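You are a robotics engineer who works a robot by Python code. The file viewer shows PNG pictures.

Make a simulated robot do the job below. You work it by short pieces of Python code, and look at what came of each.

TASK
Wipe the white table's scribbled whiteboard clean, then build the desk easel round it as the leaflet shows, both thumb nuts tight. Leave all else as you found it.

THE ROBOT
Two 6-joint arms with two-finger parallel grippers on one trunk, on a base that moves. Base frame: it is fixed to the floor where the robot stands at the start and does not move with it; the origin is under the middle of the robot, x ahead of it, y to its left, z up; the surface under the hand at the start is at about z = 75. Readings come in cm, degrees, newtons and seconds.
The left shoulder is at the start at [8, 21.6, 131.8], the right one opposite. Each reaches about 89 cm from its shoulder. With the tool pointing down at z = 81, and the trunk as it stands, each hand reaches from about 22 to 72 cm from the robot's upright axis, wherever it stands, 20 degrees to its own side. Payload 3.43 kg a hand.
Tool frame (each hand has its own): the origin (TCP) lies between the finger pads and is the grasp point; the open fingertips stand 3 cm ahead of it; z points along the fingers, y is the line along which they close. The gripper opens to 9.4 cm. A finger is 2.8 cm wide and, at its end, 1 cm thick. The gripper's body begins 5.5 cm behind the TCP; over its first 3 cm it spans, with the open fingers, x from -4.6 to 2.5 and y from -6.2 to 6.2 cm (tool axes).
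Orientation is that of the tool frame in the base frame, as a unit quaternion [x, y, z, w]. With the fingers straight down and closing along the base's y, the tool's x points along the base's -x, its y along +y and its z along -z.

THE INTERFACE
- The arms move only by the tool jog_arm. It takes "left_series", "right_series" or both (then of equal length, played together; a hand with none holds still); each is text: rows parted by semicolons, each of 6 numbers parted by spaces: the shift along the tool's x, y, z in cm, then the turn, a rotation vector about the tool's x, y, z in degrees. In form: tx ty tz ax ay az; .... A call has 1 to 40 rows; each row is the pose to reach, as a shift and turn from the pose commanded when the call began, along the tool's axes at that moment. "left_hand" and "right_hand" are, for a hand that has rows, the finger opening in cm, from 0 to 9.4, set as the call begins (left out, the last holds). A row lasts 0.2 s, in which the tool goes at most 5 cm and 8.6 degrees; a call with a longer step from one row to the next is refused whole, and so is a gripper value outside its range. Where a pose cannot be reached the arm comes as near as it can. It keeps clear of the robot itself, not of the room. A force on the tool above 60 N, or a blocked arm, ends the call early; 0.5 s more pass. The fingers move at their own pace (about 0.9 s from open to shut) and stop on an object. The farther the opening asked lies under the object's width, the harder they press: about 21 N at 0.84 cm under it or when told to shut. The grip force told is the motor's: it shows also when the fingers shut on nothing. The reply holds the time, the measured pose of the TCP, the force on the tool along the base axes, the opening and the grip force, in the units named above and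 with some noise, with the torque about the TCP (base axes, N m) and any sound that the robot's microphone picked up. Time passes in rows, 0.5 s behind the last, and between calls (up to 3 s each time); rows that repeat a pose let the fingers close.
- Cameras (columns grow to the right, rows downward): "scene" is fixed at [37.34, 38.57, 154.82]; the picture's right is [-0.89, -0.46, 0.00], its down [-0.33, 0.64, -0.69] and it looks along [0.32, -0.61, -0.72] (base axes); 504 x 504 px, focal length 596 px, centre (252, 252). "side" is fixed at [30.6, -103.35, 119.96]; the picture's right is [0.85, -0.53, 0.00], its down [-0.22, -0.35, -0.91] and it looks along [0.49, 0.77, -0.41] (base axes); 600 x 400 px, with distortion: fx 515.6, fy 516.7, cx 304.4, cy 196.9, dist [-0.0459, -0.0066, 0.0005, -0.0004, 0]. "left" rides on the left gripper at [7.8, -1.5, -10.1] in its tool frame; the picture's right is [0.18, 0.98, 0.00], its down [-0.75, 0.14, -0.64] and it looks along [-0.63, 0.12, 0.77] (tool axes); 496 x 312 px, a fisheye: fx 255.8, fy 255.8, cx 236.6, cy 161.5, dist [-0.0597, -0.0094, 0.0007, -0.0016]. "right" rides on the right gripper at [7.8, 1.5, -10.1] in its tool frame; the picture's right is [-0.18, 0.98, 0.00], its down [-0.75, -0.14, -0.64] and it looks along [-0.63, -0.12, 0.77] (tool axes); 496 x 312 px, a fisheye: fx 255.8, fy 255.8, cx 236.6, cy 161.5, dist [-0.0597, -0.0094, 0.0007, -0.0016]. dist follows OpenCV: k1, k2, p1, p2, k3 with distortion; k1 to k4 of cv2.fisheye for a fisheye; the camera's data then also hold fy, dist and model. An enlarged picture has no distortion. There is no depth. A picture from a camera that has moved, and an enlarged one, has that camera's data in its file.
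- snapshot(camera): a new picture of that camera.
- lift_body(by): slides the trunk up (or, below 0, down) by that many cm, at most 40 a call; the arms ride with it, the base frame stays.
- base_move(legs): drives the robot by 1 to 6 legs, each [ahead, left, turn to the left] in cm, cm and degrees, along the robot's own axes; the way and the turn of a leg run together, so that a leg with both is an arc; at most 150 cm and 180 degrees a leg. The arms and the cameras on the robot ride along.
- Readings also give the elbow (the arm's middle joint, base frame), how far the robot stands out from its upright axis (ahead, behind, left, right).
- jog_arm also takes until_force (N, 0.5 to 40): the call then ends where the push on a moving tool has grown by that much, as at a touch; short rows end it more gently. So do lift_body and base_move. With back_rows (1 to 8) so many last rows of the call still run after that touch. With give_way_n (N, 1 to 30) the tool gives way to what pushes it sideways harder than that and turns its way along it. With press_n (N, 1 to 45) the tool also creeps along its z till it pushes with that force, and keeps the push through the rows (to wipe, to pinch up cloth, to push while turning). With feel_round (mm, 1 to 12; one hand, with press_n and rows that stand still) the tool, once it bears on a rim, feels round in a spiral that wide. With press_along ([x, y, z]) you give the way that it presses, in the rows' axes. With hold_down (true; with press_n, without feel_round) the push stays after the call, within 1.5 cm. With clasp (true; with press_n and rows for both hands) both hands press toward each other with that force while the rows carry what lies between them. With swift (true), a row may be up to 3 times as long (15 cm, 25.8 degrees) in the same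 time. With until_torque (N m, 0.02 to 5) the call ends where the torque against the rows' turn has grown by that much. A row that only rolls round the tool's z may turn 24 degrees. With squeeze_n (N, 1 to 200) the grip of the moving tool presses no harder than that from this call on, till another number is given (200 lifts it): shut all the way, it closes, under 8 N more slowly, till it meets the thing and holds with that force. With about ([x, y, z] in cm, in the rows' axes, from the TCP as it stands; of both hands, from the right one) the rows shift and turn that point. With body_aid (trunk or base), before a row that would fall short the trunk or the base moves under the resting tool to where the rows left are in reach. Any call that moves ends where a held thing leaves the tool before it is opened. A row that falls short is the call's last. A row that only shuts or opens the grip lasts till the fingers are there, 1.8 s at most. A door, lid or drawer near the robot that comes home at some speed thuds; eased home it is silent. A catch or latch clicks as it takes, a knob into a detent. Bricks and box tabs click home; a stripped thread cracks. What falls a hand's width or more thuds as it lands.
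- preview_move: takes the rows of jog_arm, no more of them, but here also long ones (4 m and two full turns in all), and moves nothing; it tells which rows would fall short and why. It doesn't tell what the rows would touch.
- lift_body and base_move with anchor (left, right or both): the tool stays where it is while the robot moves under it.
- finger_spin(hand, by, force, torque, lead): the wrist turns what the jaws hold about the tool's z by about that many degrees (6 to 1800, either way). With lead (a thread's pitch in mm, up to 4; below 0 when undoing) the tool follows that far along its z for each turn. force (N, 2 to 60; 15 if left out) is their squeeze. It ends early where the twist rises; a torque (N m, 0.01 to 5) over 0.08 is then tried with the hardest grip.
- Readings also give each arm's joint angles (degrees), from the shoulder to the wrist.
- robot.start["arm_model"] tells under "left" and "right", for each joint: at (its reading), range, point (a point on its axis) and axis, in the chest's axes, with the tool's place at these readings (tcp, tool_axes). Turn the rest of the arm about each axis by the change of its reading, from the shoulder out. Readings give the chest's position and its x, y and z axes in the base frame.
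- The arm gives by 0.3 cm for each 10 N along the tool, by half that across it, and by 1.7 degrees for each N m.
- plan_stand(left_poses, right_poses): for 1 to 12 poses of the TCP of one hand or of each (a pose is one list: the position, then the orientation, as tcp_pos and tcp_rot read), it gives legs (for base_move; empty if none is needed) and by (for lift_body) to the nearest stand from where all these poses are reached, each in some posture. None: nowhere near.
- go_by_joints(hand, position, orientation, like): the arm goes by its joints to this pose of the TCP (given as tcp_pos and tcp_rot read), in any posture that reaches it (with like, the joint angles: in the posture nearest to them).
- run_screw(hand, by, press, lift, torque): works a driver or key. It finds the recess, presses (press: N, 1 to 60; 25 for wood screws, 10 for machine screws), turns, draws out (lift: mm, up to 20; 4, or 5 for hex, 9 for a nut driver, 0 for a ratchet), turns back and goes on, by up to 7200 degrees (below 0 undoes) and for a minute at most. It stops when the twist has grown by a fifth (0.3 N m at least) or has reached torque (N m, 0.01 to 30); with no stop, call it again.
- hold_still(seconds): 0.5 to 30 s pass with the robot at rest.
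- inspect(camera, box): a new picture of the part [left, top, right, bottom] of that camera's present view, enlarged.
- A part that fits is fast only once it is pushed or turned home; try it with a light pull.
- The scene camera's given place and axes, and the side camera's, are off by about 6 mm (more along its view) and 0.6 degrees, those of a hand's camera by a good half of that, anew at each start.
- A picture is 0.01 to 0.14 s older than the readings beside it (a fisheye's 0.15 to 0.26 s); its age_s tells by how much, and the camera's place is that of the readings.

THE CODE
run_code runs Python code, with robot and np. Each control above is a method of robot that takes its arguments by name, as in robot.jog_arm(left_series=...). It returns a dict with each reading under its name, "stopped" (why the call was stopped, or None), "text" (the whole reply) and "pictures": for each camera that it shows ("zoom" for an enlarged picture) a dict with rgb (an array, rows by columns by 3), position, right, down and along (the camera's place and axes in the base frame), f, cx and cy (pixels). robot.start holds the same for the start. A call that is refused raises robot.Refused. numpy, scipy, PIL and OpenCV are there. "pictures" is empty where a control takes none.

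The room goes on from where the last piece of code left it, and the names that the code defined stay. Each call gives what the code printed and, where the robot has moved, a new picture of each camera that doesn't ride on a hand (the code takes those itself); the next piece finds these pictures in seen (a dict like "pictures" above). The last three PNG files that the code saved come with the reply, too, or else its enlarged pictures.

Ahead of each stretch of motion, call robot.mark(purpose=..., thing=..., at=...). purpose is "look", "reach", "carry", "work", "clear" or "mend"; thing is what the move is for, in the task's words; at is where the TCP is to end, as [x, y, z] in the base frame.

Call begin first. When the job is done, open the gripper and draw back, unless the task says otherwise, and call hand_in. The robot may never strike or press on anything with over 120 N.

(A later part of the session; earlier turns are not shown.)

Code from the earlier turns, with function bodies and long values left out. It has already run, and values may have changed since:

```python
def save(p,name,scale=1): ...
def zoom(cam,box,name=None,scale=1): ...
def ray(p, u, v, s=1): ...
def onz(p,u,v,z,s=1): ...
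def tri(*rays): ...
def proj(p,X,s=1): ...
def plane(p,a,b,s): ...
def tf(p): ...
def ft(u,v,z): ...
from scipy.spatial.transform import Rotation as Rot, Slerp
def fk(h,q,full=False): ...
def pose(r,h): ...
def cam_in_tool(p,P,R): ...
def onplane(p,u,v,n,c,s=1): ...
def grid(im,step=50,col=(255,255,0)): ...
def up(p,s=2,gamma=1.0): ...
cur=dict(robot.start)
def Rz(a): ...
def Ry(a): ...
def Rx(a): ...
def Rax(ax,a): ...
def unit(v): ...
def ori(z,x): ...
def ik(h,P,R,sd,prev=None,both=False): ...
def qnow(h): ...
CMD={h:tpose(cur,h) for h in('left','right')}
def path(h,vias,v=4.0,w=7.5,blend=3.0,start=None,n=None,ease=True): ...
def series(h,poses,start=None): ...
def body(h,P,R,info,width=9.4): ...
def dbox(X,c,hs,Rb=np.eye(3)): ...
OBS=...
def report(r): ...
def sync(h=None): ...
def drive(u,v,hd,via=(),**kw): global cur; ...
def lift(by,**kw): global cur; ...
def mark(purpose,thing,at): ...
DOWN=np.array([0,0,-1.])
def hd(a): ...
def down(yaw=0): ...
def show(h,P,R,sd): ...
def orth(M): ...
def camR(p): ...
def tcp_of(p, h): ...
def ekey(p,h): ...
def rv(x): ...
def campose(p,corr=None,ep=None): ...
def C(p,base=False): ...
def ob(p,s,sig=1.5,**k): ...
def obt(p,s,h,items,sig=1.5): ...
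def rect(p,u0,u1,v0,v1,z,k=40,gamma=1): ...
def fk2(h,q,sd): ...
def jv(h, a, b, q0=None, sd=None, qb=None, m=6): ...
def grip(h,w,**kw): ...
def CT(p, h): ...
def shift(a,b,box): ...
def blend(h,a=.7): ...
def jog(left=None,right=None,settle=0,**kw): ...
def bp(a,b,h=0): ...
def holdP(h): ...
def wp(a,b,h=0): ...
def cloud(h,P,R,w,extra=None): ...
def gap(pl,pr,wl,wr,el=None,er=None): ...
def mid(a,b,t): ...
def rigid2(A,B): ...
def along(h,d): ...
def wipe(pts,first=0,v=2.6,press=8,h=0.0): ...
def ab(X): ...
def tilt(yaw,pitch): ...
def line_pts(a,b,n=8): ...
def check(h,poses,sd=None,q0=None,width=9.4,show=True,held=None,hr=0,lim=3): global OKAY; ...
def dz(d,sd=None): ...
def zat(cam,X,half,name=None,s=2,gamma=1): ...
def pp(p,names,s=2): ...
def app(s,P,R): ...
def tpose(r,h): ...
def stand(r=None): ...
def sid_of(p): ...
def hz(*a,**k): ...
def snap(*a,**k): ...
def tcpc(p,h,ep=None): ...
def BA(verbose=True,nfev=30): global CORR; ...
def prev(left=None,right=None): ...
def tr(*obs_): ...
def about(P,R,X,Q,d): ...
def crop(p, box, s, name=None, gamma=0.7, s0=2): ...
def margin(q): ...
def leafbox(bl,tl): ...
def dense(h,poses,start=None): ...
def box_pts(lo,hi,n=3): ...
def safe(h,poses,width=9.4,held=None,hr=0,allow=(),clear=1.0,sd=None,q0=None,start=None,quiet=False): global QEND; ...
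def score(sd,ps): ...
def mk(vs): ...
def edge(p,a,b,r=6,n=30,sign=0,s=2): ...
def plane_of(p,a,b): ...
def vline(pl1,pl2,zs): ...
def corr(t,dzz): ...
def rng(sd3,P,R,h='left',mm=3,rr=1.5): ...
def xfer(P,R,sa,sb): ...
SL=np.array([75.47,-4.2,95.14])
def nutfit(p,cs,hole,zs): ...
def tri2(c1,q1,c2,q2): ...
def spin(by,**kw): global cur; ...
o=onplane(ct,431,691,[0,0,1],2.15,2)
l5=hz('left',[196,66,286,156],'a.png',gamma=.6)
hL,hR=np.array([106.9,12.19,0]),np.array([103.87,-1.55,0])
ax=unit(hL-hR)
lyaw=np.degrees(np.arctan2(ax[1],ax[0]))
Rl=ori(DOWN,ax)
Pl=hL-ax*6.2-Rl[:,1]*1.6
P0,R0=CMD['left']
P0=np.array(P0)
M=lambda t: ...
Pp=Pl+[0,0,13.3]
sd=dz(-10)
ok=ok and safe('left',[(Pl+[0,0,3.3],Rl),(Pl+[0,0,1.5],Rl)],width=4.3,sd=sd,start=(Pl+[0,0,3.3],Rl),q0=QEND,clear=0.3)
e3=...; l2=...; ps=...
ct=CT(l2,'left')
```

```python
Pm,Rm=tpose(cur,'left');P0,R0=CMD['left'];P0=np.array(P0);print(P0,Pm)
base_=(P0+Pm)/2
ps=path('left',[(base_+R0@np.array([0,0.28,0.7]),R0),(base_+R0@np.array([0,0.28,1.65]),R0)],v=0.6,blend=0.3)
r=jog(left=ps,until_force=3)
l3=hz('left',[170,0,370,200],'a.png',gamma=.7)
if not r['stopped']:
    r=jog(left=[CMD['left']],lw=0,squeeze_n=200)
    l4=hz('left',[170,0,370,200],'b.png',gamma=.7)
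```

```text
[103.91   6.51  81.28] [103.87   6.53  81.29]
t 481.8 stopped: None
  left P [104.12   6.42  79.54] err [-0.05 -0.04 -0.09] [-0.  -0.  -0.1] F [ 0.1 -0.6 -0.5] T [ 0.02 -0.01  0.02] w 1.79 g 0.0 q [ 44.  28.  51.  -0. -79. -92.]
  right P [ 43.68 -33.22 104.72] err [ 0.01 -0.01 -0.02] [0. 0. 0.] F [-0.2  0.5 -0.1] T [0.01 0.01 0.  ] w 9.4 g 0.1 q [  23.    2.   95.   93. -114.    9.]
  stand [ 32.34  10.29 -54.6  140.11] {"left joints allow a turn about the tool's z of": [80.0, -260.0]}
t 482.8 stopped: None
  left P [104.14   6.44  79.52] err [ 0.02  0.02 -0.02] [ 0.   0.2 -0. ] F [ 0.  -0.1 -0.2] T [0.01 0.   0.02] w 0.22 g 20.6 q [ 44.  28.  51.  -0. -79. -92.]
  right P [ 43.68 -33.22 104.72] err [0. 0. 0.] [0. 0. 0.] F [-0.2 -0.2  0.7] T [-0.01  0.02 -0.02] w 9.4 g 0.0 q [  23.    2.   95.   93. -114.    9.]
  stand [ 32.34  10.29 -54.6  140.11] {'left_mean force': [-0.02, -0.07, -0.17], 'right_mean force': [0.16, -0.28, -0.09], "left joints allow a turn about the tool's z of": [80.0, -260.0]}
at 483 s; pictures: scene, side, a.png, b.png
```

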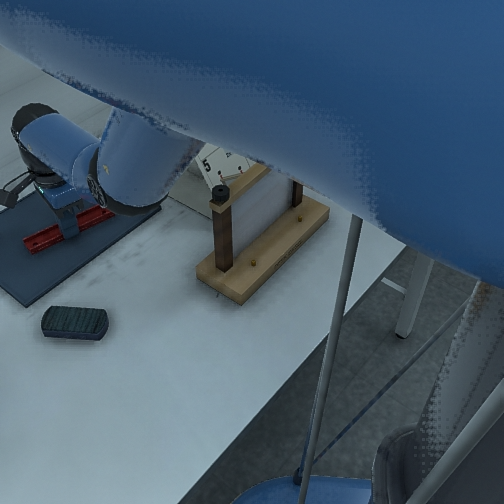

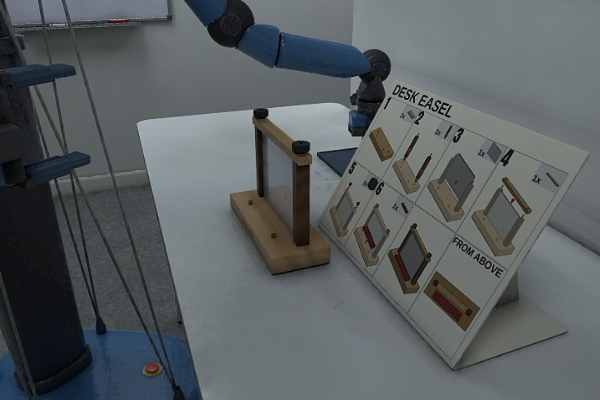

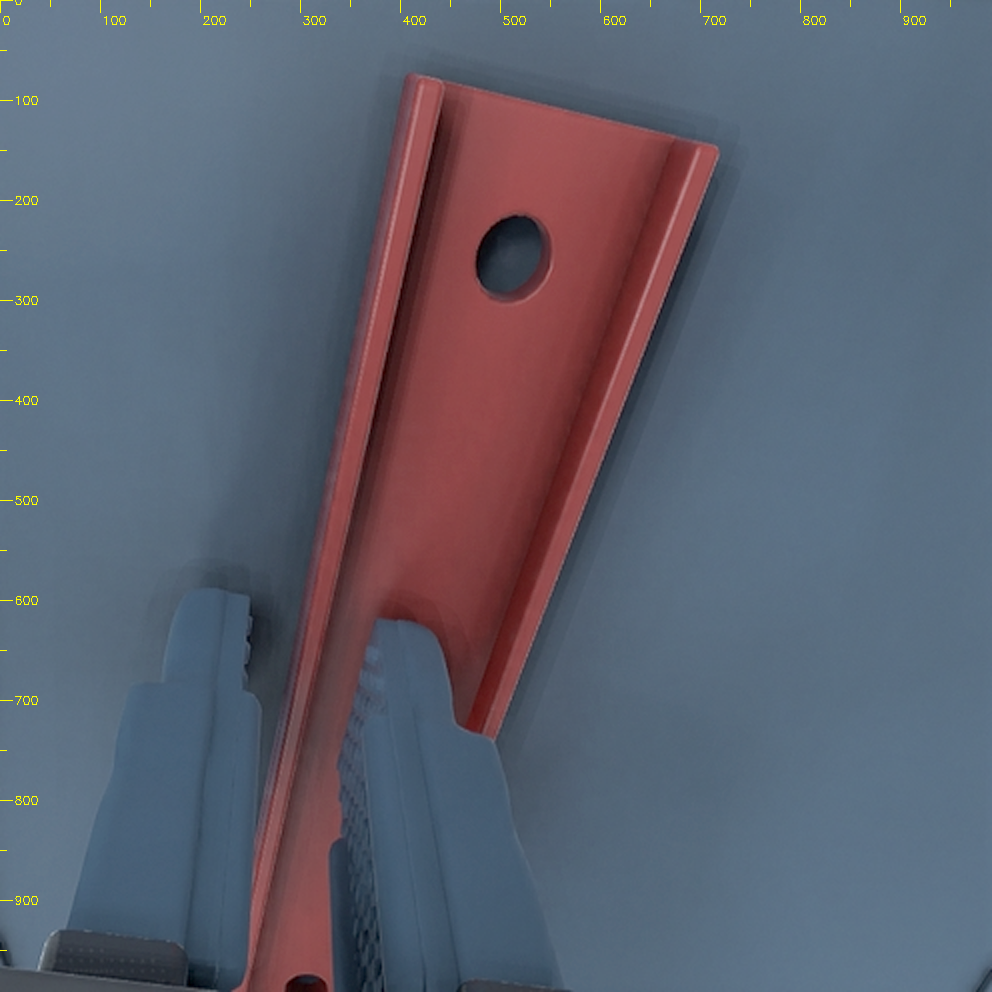

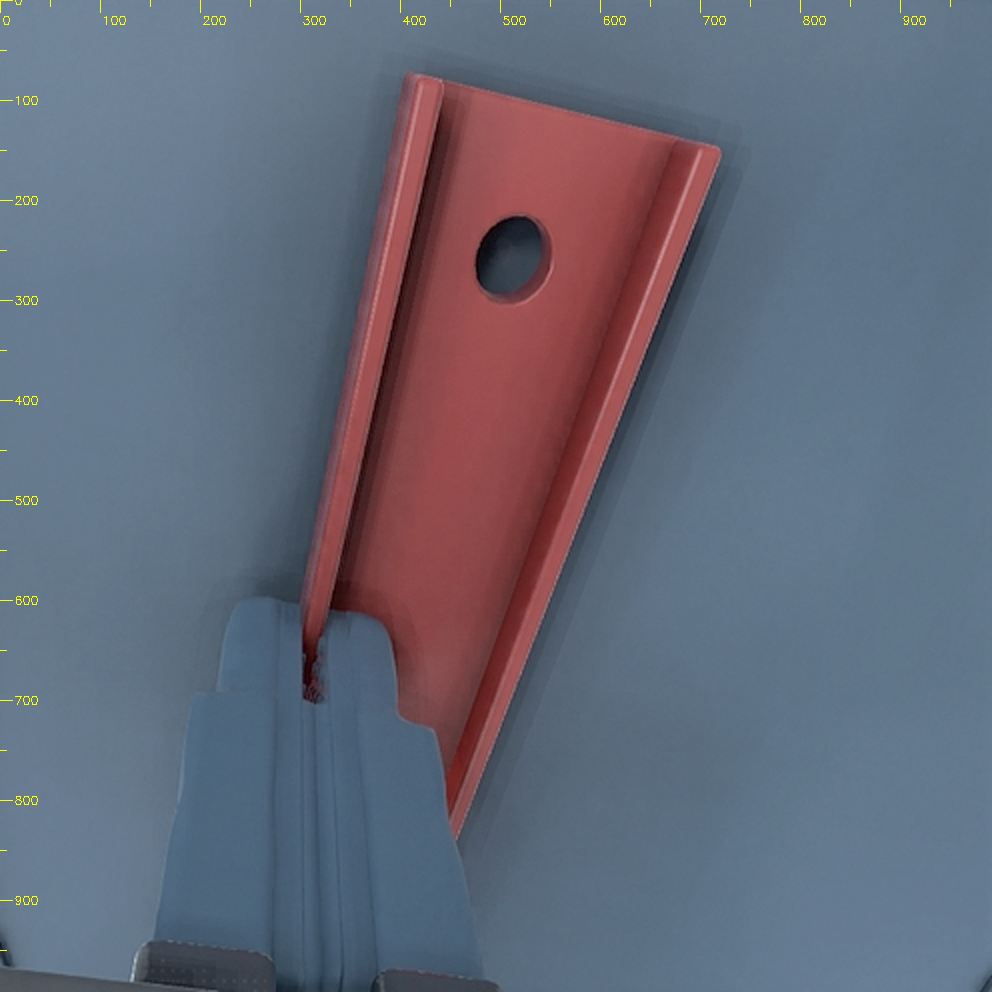

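```python
ct=CT(l4,'left');HL=onplane(ct,514,260,[0,0,1],3.08,2);print(HL)
OBS.pop('ledge',None)
LED=np.array([[x,y,z_] for x in np.linspace(-9.3,7.75,18) for y in(-0.15,3.25) for z_ in(2.1,3.65)])
PL_,PR_=np.array([71.89,-7.81,79.4]),np.array([72.29,-21.79,79.4]);evp=unit(PL_-PR_)
Rlp=Rot.from_rotvec(-np.radians(5)*evp).as_matrix()@ori(DOWN,evp);print(Rlp[:,2])
Ph=PL_+[0.05,0.1,1.35]-Rlp@HL;print(Ph)
sd=dz(10);st=(np.array(CMD['left'][0])+[0,0,10],CMD['left'][1])
vs=[((96,5,96),mid(st,(Ph,Rlp),.2)[1]),((85,-3,101),mid(st,(Ph,Rlp),.7)[1]),((74,-11.5,101.2),Rlp),((66.8,-14,99.8),Rlp),((66.5,-14.1,92),Rlp),((68.6,-14.0,86.5),Rlp),(Ph,Rlp)]
ps=path('left',vs,start=st,v=3.2,blend=2)
ok=safe('left',ps,width=0.3,held=LED,sd=sd,start=st,clear=0.5)
safe('left',[(Ph-[0,0,1.8],Rlp)],width=1.6,sd=sd,start=ps[-1],q0=QEND,clear=0.3)
```

```text
[6.29 1.56 3.08]
[ 0.09  0.   -1.  ]
[ 70.3  -14.05  83.68]
left NOT OK rows 22 margin 6.9 reach 4.2 qmin [ -17.   -6.   53.   -5. -108.  -91.] qmax [ 43.  27. 114.  -0. -77. -17.] qend [-11.  -1.  80.  -5. -77. -22.] 
   near {('fing', 'nutL'): (2.9, 11), ('held', 'nutL'): (1.5, 14), ('held', 'studL'): (2.3, 14), ('held', 'nutR'): (2.2, 14), ('body', 'bar'): (0.4, 21), ('held', 'postL'): (1.1, 21), ('body', 'board'): (1.0, 21), ('held', 'postR'): (1.1, 21), ('held', 'board'): (1.7, 21), ('held', 'base'): (1.7, 21), ('fing', 'base'): (2.3, 21), ('wrist', 'bar'): (2.2, 21)} BAD {('body', 'bar'): (0.4, 21)}
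left OK rows 1 margin 33.4 reach 10.0 qmin [-11.  -1.  76.  -5. -76. -22.] qmax [-11.  -0.  79.  -5. -74. -22.] qend [-11.  -0.  76.  -5. -74. -22.] 
   near {('fing', 'base'): (0.5, 0), ('body', 'board'): (1.0, 0), ('body', 'bar'): (0.5, 0), ('wrist', 'bar'): (1.4, 0), ('wrist', 'board'): (2.8, 0)}
at 483 s; pictures: none, as the robot has not moved
```

```python
Rlp=Rot.from_rotvec(-np.radians(7)*evp).as_matrix()@ori(DOWN,evp)
Ph=PL_+[0.05,0.1,1.35]-Rlp@HL;print(Ph)
vs=[((96,5,96),mid(st,(Ph,Rlp),.2)[1]),((85,-3,101),mid(st,(Ph,Rlp),.7)[1]),((74,-11.5,101.3),Rlp),((66.8,-14,99.9),Rlp),((66.5,-14.1,92),Rlp),((68.6,-14.0,86.5),Rlp),(Ph,Rlp)]
ps=path('left',vs,start=st,v=3.2,blend=2)
if safe('left',ps,width=0.3,held=LED,sd=sd,start=st,clear=0.7):
    mark('carry','red ledge',Ph-[0,0,1.6])
    r=lift(10)
    l5=hz('left',[170,0,370,200],None,gamma=.7)
    red=lambda p:((p['rgb'][...,0].astype(int)-p['rgb'][...,2])>25)
    same=(red(l5)&red(l4)).sum()/max(1,(red(l5)|red(l4)).sum());print('ledge overlap in hand view',same)
    ps=path('left',vs,v=3.2,blend=2)
    if same>0.8 and safe('left',ps,width=0.3,held=LED,clear=0.7) and prev(left=ps):
        r=jog(left=ps,settle=2)
        l5=hz('left',[200,0,320,120],'a.png',gamma=.7)
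        d5=zat('side',[72.1,-15,80],33,'b.png',gamma=.7)
        r5=zat('right',[72.1,-15,80],50,'c.png',gamma=.7)
```

```text
[ 70.2  -14.05  83.62]
left OK rows 22 margin 7.8 reach 4.2 qmin [ -18.   -6.   53.   -7. -107.  -91.] qmax [ 43.  27. 114.  -0. -76. -16.] qend [-12.  -2.  80.  -7. -76. -20.] 
   near {('fing', 'nutL'): (2.9, 10), ('held', 'nutL'): (1.7, 14), ('held', 'studL'): (2.4, 14), ('held', 'nutR'): (2.3, 14), ('body', 'bar'): (0.8, 21), ('held', 'postR'): (1.1, 21), ('held', 'postL'): (1.1, 21), ('body', 'board'): (1.3, 21), ('held', 'board'): (1.7, 21), ('held', 'base'): (1.7, 21), ('fing', 'base'): (2.2, 21), ('wrist', 'bar'): (2.7, 21)}  
t 484.6 stopped: None
  left P [104.24   6.37  89.61] err [0. 0. 0.] [0. 0. 0.] F [ 0.2 -0.4 -0.3] T [-0.   -0.04  0.  ] w 0.22 g 20.8 q [ 44.  28.  51.  -0. -79. -92.]
  right P [ 43.48 -33.25 114.47] err [0. 0. 0.] [0. 0. 0.] F [1.3 0.8 0.9] T [ 0.02  0.   -0.01] w 9.4 g 0.0 q [  24.    3.   95.   93. -114.    9.]
  stand [ 32.21  10.34 -54.6  150.09] {}
ledge overlap in hand view 0.9564983199528048
left OK rows 22 margin 7.8 reach 4.0 qmin [ -18.   -6.   52.   -7. -107.  -91.] qmax [ 43.  27. 114.  -0. -76. -17.] qend [-12.  -1.  80.  -7. -76. -21.] 
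   near {('fing', 'nutL'): (2.9, 11), ('held', 'nutL'): (1.7, 14), ('held', 'studL'): (2.4, 14), ('held', 'nutR'): (2.4, 14), ('body', 'bar'): (0.8, 21), ('held', 'postR'): (1.1, 21), ('held', 'postL'): (1.1, 21), ('body', 'board'): (1.3, 21), ('held', 'board'): (1.7, 21), ('held', 'base'): (1.7, 21), ('fing', 'base'): (2.2, 21), ('wrist', 'bar'): (2.7, 21)}  
preview: every row is in reach
t 489.4 stopped: None
  left P [ 70.16 -14.1   83.42] err [-0.03 -0.04 -0.2 ] [ 0.3 -0.2  0.3] F [-0.5 -0.  -0.4] T [0.   0.   0.01] w 0.22 g 21.5 q [-12.  -2.  80.  -7. -76. -20.]
  right P [ 43.42 -33.22 114.52] err [-0.06  0.03  0.05] [0. 0. 0.] F [-0.9 -1.   0.9] T [-0.01 -0.01  0.01] w 9.4 g 0.0 q [  24.    3.   95.   93. -114.    9.]
  stand [ 32.31  10.31 -54.6  150.1 ] {'left_mean force': [0.24, -0.46, -0.65], 'right_mean force': [-0.27, -0.11, -0.17], "left joints allow a turn about the tool's z of": [150.0, -190.0]}
at 489 s; pictures: scene, side, a.png, b.png, c.png
```

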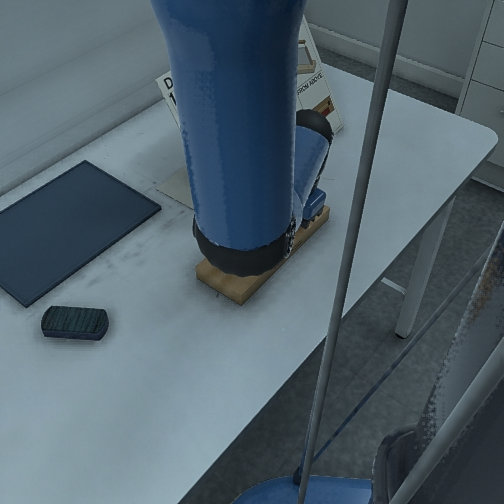

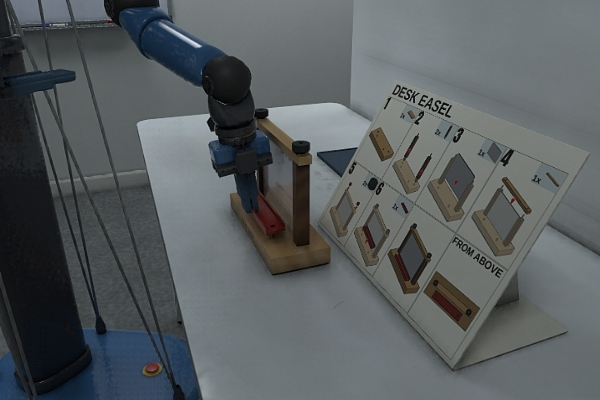

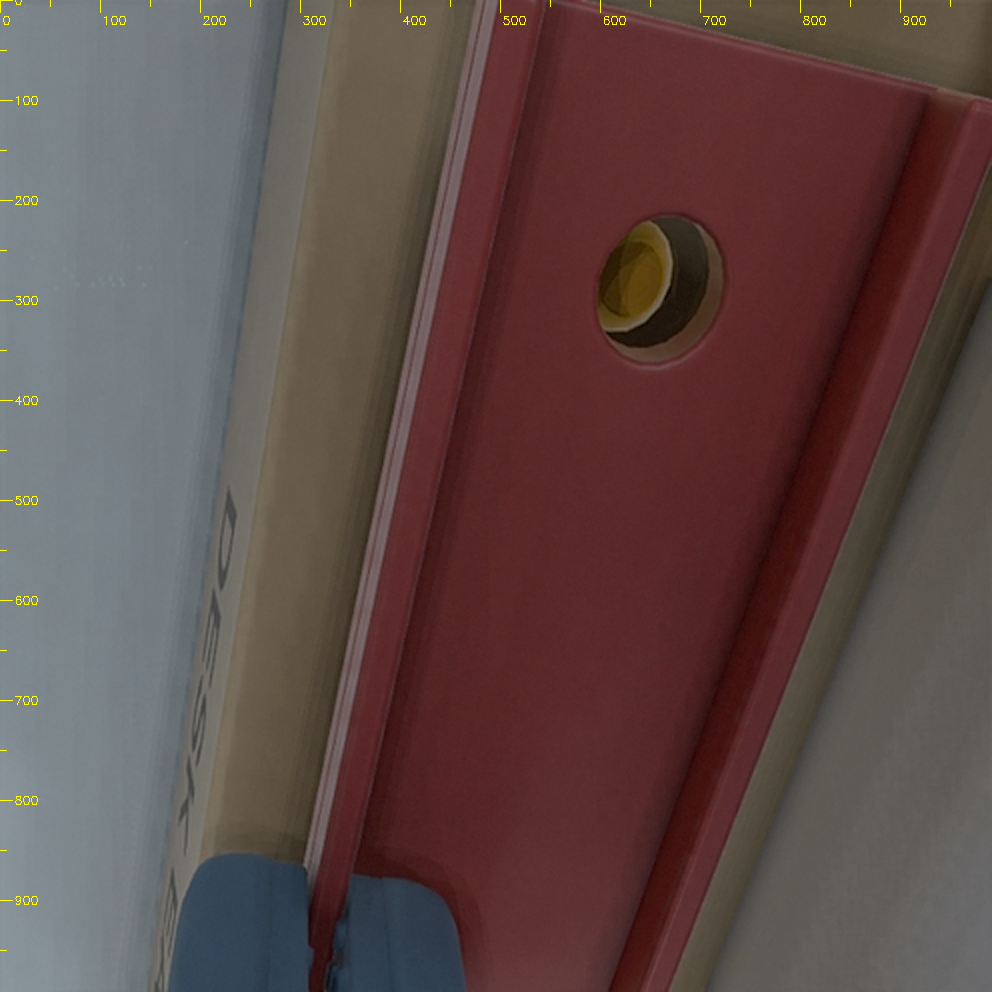

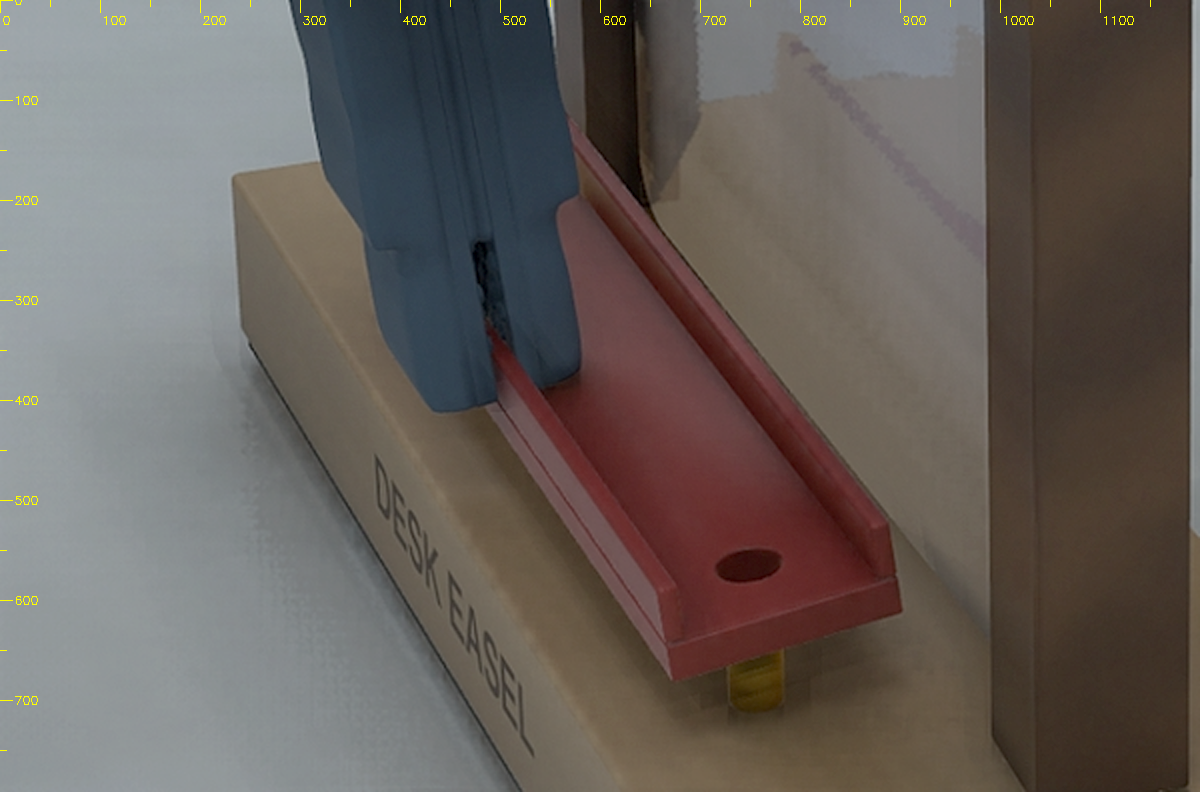

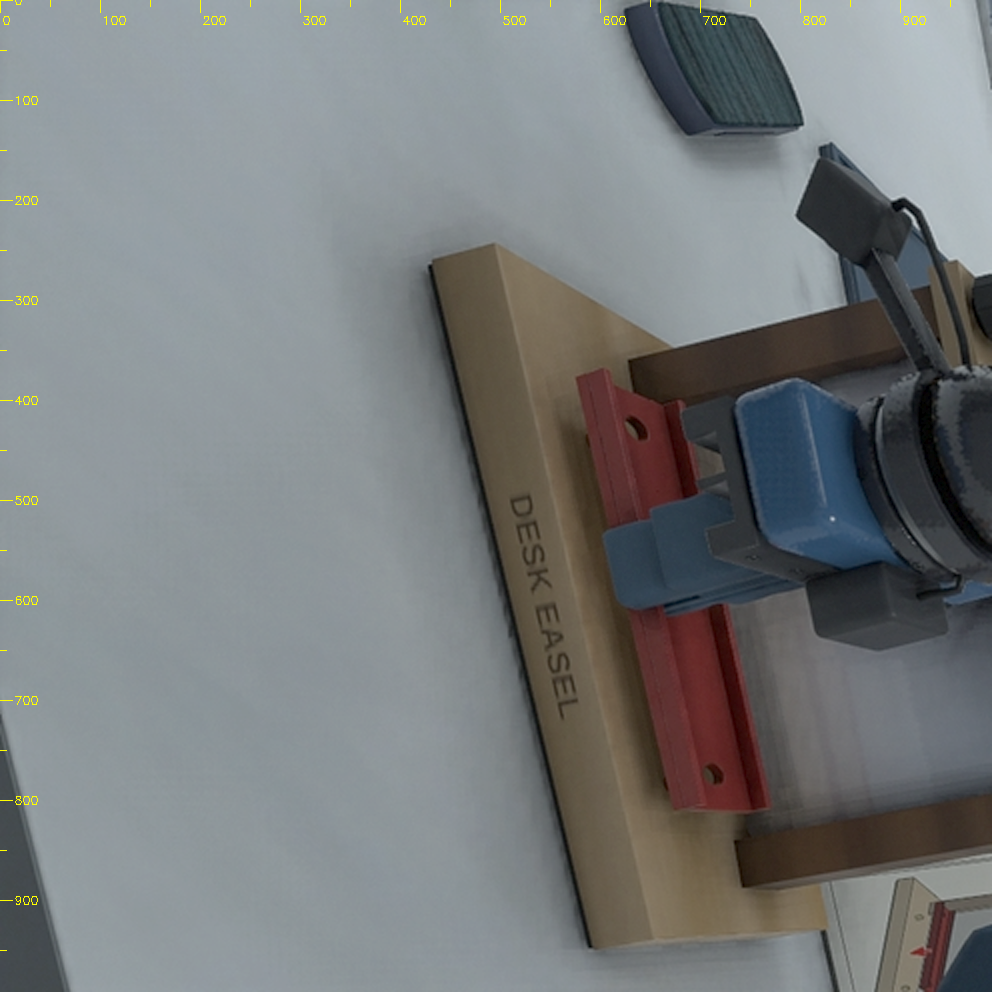

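```python
Pm,Rm=tpose(cur,'left');cl,cd,cr=C(l5),C(d5),C(r5)
hl=Pm+Rm@onplane(CT(l5,'left'),660,291,[0,0,1],3.08,2);pl=onz(cl,628,278,79.25,2)
print('hole L top',hl.round(2),'bottom',(hl+Rm[:,2]*0.5).round(2),'pin L',pl.round(2))
print('hole L by left+right cams',tri2(cl,(660,291),cr,(636,428)))
hr,e=tri2(cd,(749,565),cr,(712,773));print('hole R',hr.round(2),e,'pin R base',onz(cd,756,700,78.38,2).round(2),'proj pinR',proj(cd,PR_-[0,0,1.0],2))
print('hole R by side at z',onz(cd,749,565,hr[2],2).round(2),' by v', onplane(cd,749,565,[0,1,0],hl[1]-0.1-13.98,2).round(2))
print('pins in right cam earlier',onz(C(e3),253,503,79.4,2).round(2),onz(C(e3),324,825,79.4,2).round(2))
```

```text
hole L top [71.88 -7.74 80.59] bottom [71.94 -7.74 80.09] pin L [72.02 -7.82 79.25]
hole L by left+right cams (array([71.81, -7.69, 80.46]), np.float64(0.1445557130727857))
hole R [ 72.25 -21.61  80.42] 0.0971489401116084 pin R base [ 72.29 -21.73  78.38] proj pinR [757.48 700.71]
hole R by side at z [ 72.3  -21.53  80.42]  by v [ 72.22 -21.82  80.58]
pins in right cam earlier [71.97 -7.96 79.4 ] [ 72.32 -21.87  79.4 ]
at 489 s; pictures: none, as the robot has not moved
```

```python
P0,R0=CMD['left'];P0=np.array(P0);print(P0,Pm)
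R1=Rz(-0.25)@Rm;dd=np.array([0.03,-0.04,0]);B0=(P0+Pm)/2
ps=[(B0+dd+[0,0,-h_],mid((B0,R0),(B0,R1),min(1,h_/0.4))[1]) for h_ in (0.2,0.45,0.65,0.85,1.05,1.25,1.42,1.56,1.7,1.84,1.98)]
mark('work','red ledge',B0-[0,0,1.6])
if prev(left=ps):
    r=jog(left=ps,until_force=3)
    l5=hz('left',[200,0,320,120],'a.png',gamma=.7)
    d5=zat('side',[72.1,-15,80],33,'b.png',gamma=.7)
    r5=zat('right',[72.1,-15,80],50,'c.png',gamma=.7)
```

```text
[ 70.17 -14.08  83.48] [ 70.16 -14.1   83.42]
preview: every row is in reach
t 491.5 stopped: stopped in row 8 (left hand): the force on the tool changed by as much as was asked; the commanded pose now lies on the row's line, as far along as the tool got
  left P [ 70.12 -14.07  82.08] err [-0.08  0.06  0.61] [-0.2  0.1 -0.2] F [-2.2  0.2  0.6] T [-0.12  0.04  0.04] w 0.22 g 21.4 q [-12.  -1.  77.  -7. -73. -20.]
  right P [ 43.62 -33.27 114.61] err [ 0.18 -0.04  0.11] [0. 0. 0.] F [ 0.2 -0.3  0.7] T [0.02 0.   0.  ] w 9.4 g 0.0 q [  24.    3.   95.   93. -114.    9.]
  stand [ 32.28  10.27 -54.6  150.09] {"left joints allow a turn about the tool's z of": [150.0, -190.0], 'stopped in row 8 (left hand)': "the force on the tool changed by as much as was asked; the commanded pose now lies on the row's line, as far along as the tool got"}
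at 491 s; pictures: scene, side, a.png, b.png, c.png
```

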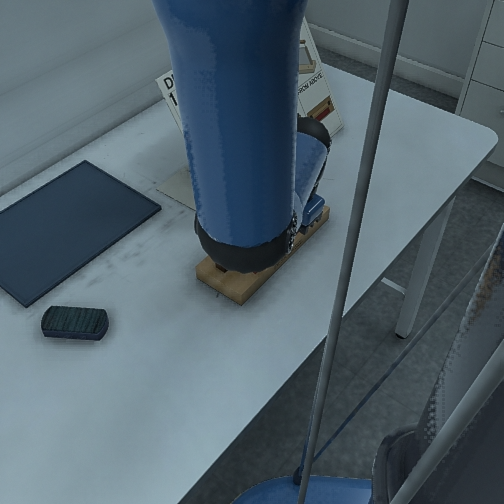

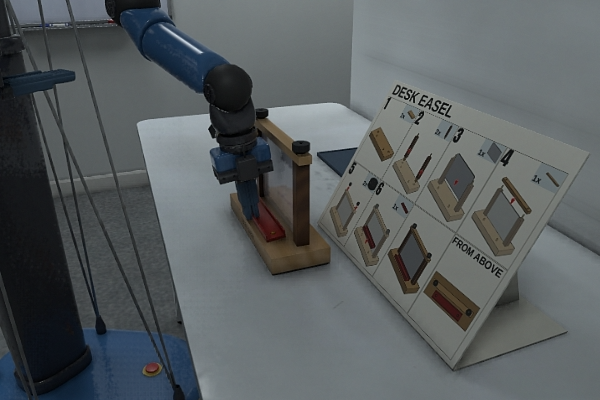

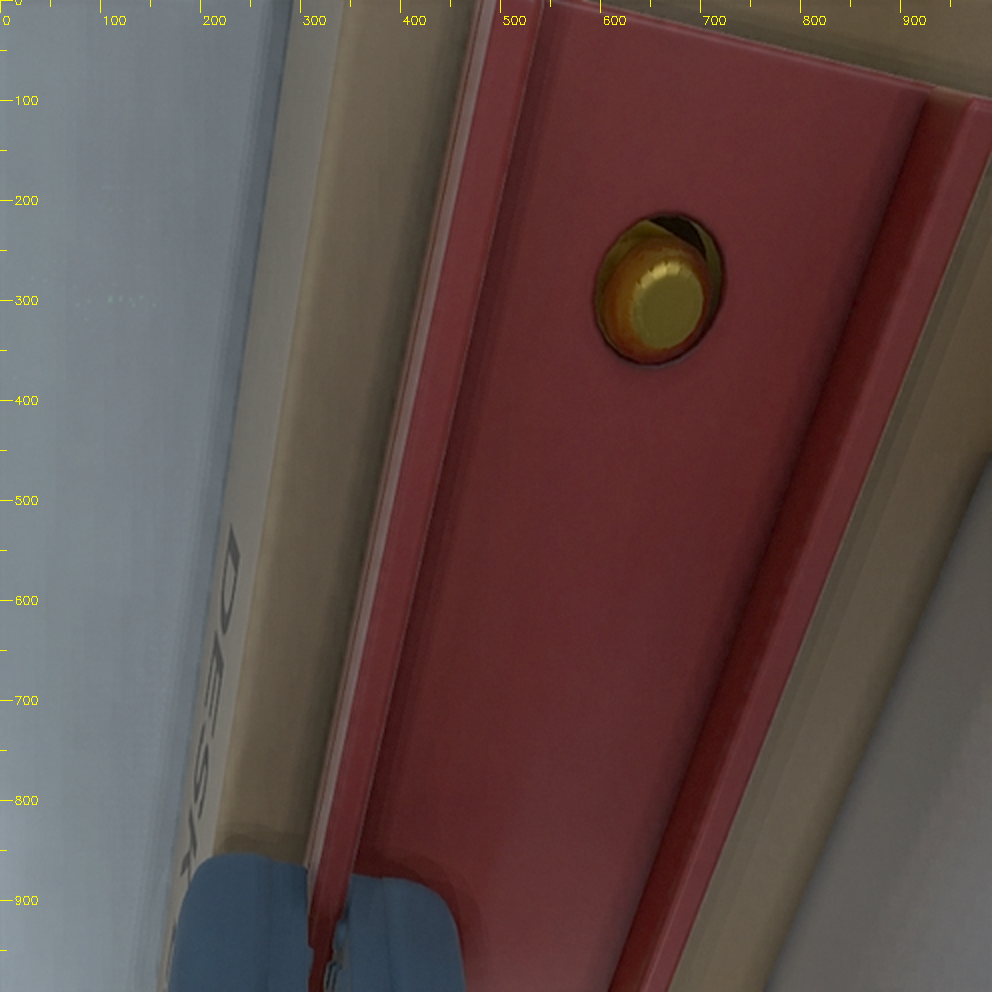

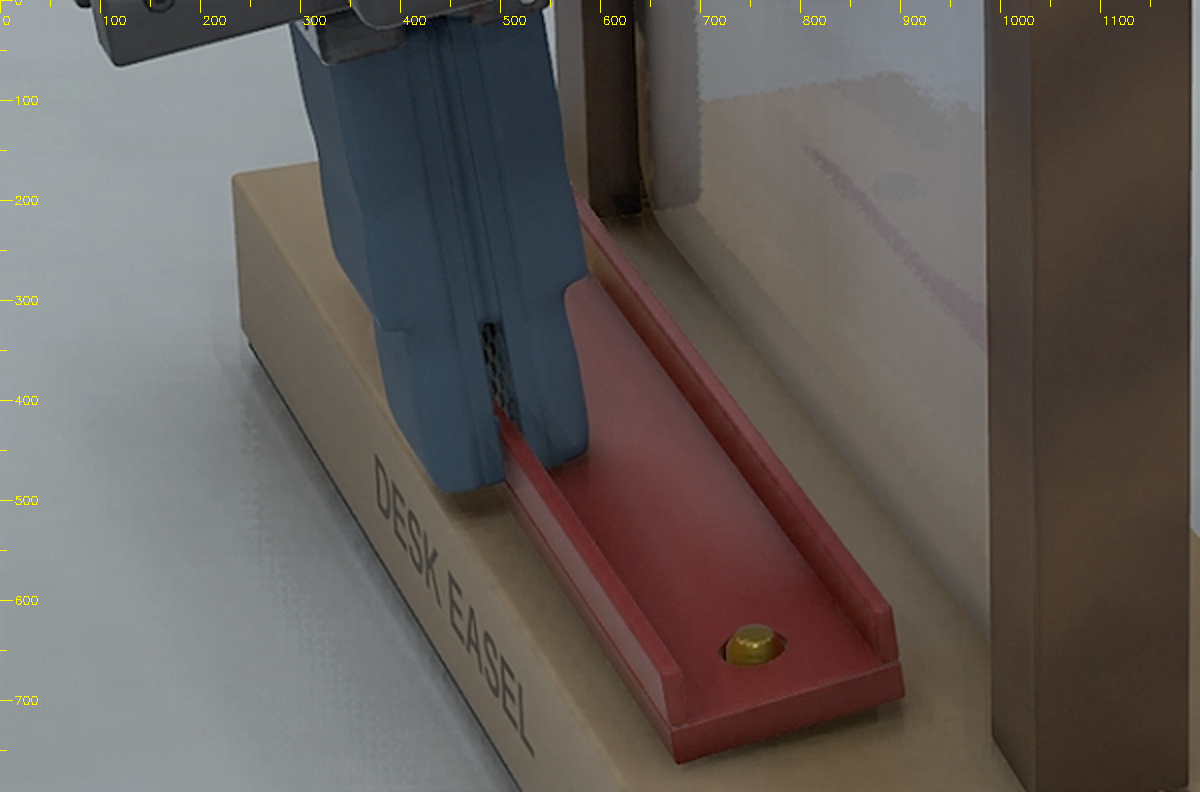

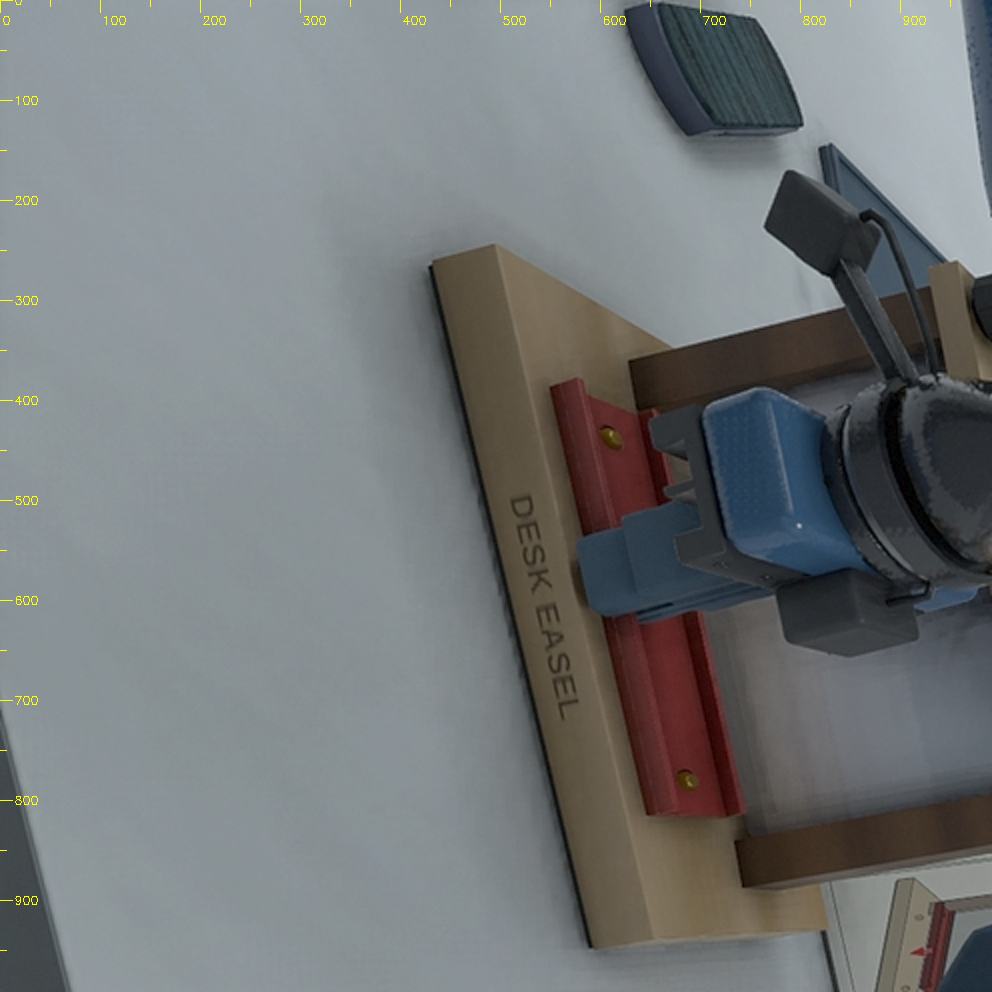

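```python
mark('clear','red ledge',[62,-14,97])
r=jog(left=[CMD['left']],lw=1.6,settle=1)
l5=hz('left',[200,0,320,120],'a.png',gamma=.7)
d5=zat('side',[72.1,-15,80],33,'b.png',gamma=.7)
r5=zat('right',[72.1,-15,80],40,'c.png',gamma=.7)
```

```text
t 492.2 stopped: None
  left P [ 70.29 -13.91  82.06] err [ 0.17  0.16 -0.02] [ 0.3 -0.2  0.2] F [ 0.1  0.8 -0.6] T [-0.02 -0.04  0.  ] w 1.64 g 0.1 q [-12.  -1.  76.  -7. -74. -20.]
  right P [ 43.6  -33.34 114.65] err [-0.02 -0.07  0.04] [0. 0. 0.] F [ 0.  -0.1 -0.7] T [0.01 0.   0.  ] w 9.4 g 0.0 q [  24.    3.   95.   93. -114.    9.]
  stand [ 32.36  10.31 -54.6  150.1 ] {'left_mean force': [-0.97, -0.26, 0.14], 'right_mean force': [0.01, 0.01, -0.18], "left joints allow a turn about the tool's z of": [150.0, -190.0]}
at 492 s; pictures: scene, side, a.png, b.png, c.png
```

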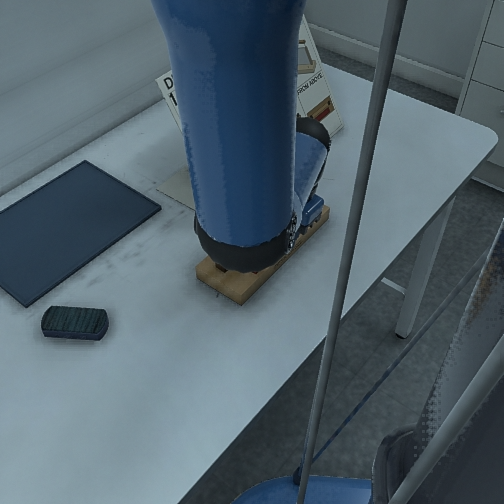

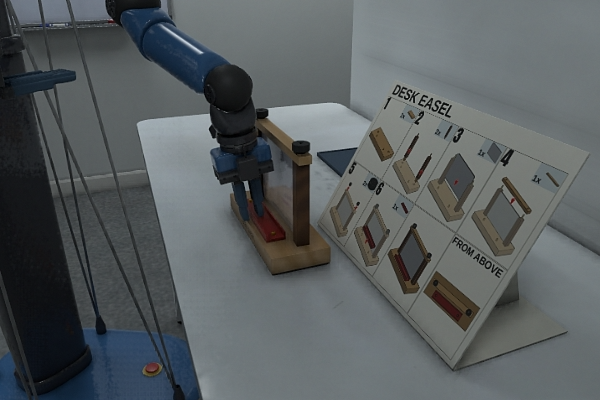

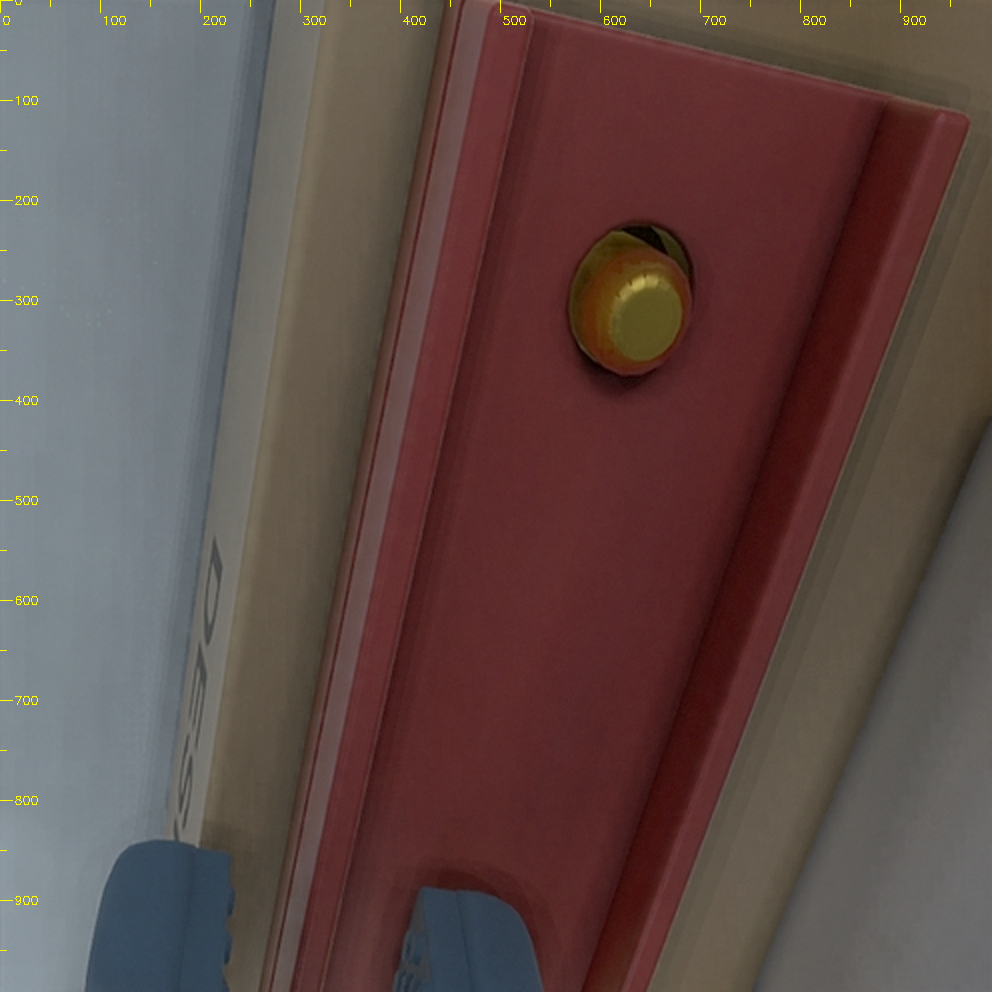

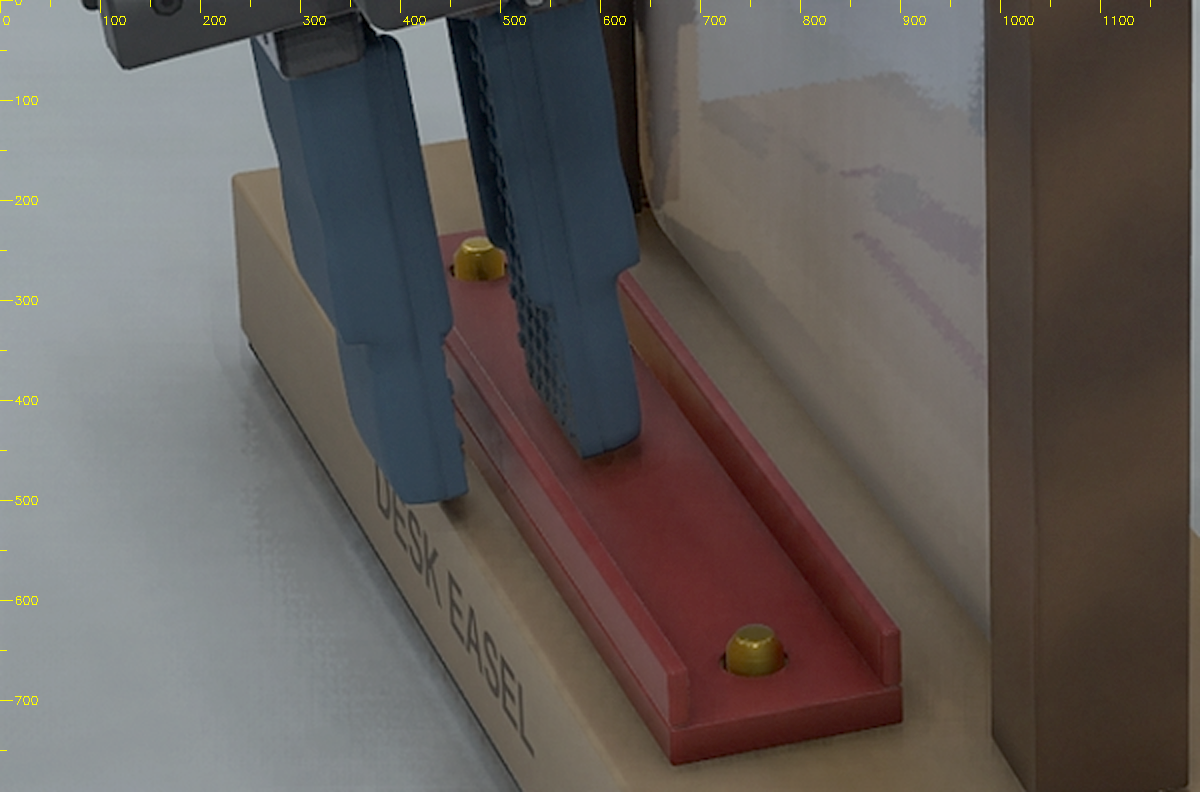

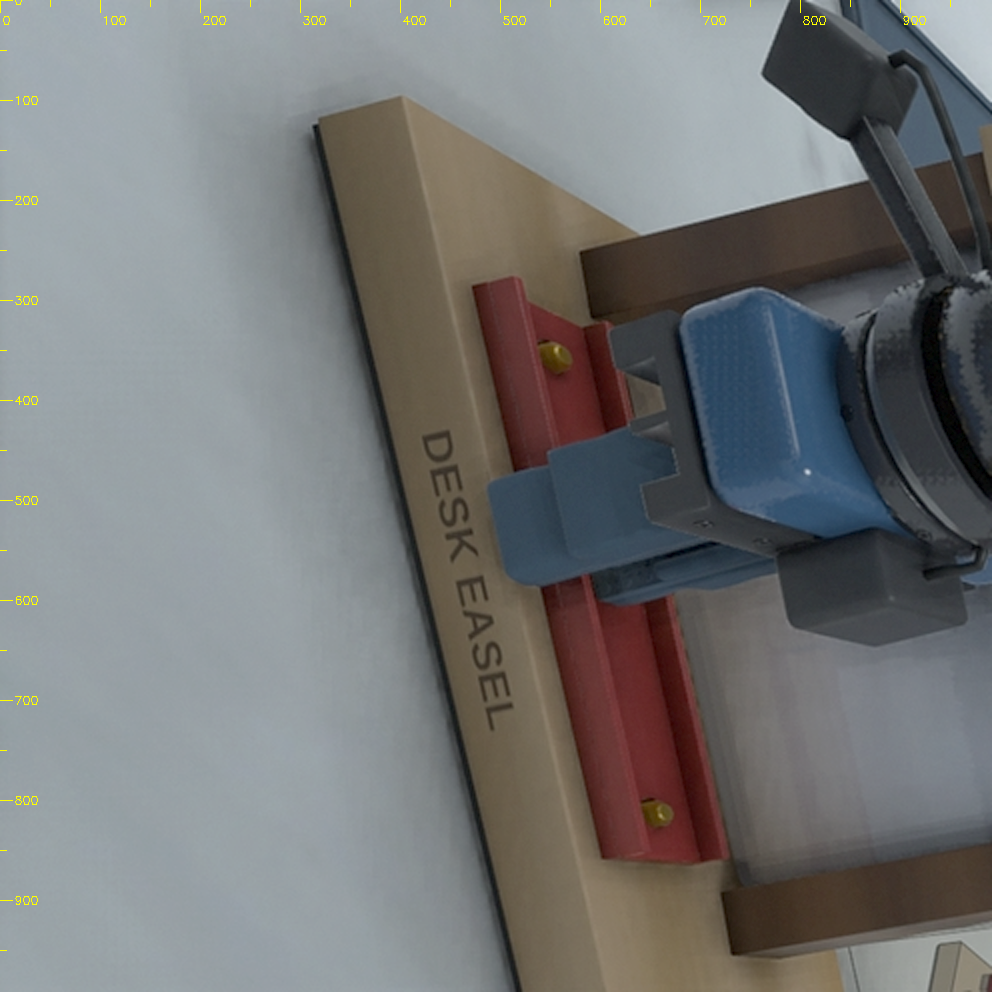

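```python
cd=C(d5);print('ledge bottom corners',onplane(cd,672,765,[0,1,0],-23.28,2).round(2),onplane(cd,902,721,[0,1,0],-23.18,2).round(2))
OBS['ledge']=(np.array([72.09,-14.8,79.13]),np.array([1.7,8.5,0.75]),Rz(1.64))
P0,R0=CMD['left'];P0=np.array(P0)
V1=P0-R0[:,2]*2.2;V2=np.array([66.0,-14.2,88.5]);V3=np.array([61.0,-14.5,96]);R3=Ry(-3)@R0
ps1=path('left',[(V1,R0),(V2,R0)],blend=0.6,v=2.5);ps2=path('left',[(V3,R3)],start=ps1[-1],v=3)
print([p_[0].round(1) for p_ in ps1])
ok=safe('left',ps1[1:],width=1.6,start=ps1[0],clear=0.3) and safe('left',ps2,width=9.4,start=ps1[-1],q0=QEND,clear=1.5) and prev(left=ps1+ps2)
g=gap(ps2,[CMD['right']],9.4,9.4);print(g)
if ok and g.min()>3:
    mark('clear','red ledge',V3)
    r=jog(left=ps1);r=jog(left=ps2,lw=9.4,settle=1)
    f1=zat('side',[75,-15,86],72,'a.png',gamma=.7)
    f2=hz('right',[70,10,220,160],'b.png',gamma=.7)
    p=snap('left','c.png')
```

```text
ledge bottom corners [ 70.62 -23.28  78.48] [ 73.97 -23.18  78.48]
[array([ 70.1, -14. ,  82.7]), array([ 69.6, -14. ,  84.7]), array([ 67.9, -14.1,  86.5]), array([ 66.5, -14.2,  88. ]), array([ 66. , -14.2,  88.5])]
left OK rows 4 margin 26.8 reach 11.5 qmin [-19.  -5.  80.  -7. -86. -20.] qmax [-13.  -2.  93.  -7. -76. -14.] qend [-19.  -5.  93.  -7. -86. -14.] 
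   near {('fing', 'base'): (2.0, 0), ('fing', 'ledge'): (0.6, 0), ('body', 'board'): (1.5, 0), ('body', 'bar'): (1.1, 0), ('wrist', 'bar'): (2.8, 0)}  
left OK rows 5 margin 14.5 reach 16.4 qmin [ -30.   -7.   94.  -10. -100.  -14.] qmax [-20.  -5. 108.  -7. -87.  -6.] qend [ -30.   -7.  108.  -10. -100.   -6.] 
   near {}  
preview: every row is in reach
[19.  18.  16.8 15.5 15.1]
t 493.5 stopped: None
  left P [ 66.01 -14.15  88.61] err [0.01 0.05 0.11] [ 0.2 -0.3  0.1] F [-0.2  0.8 -0.3] T [0.01 0.01 0.02] w 1.64 g 0.1 q [-19.  -5.  94.  -7. -87. -14.]
  right P [ 43.57 -33.35 114.65] err [-0.04 -0.04  0.01] [0. 0. 0.] F [ 0.2 -0.3  0.7] T [-0.01  0.01  0.02] w 9.4 g 0.0 q [  24.    3.   95.   93. -114.    9.]
  stand [ 32.32  10.29 -54.6  150.1 ] {"left joints allow a turn about the tool's z of": [150.0, -180.0]}
t 495.0 stopped: None
  left P [ 60.94 -14.48  95.99] err [-0.06  0.02 -0.01] [-0.1  0.3 -0.1] F [ 0.1 -0.1 -0.4] T [ 0.02 -0.02  0.  ] w 9.38 g 0.1 q [ -30.   -7.  108.  -10. -100.   -6.]
  right P [ 43.57 -33.34 114.65] err [-0.  0.  0.] [0. 0. 0.] F [ 0.   0.9 -0.1] T [ 0.04 -0.02  0.01] w 9.4 g 0.1 q [  24.    3.   95.   93. -114.    9.]
  stand [ 32.33  10.3  -54.6  150.1 ] {"left joints allow a turn about the tool's z of": [160.0, -170.0]}
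at 495 s; pictures: scene, side, a.png, b.png, c.png
```

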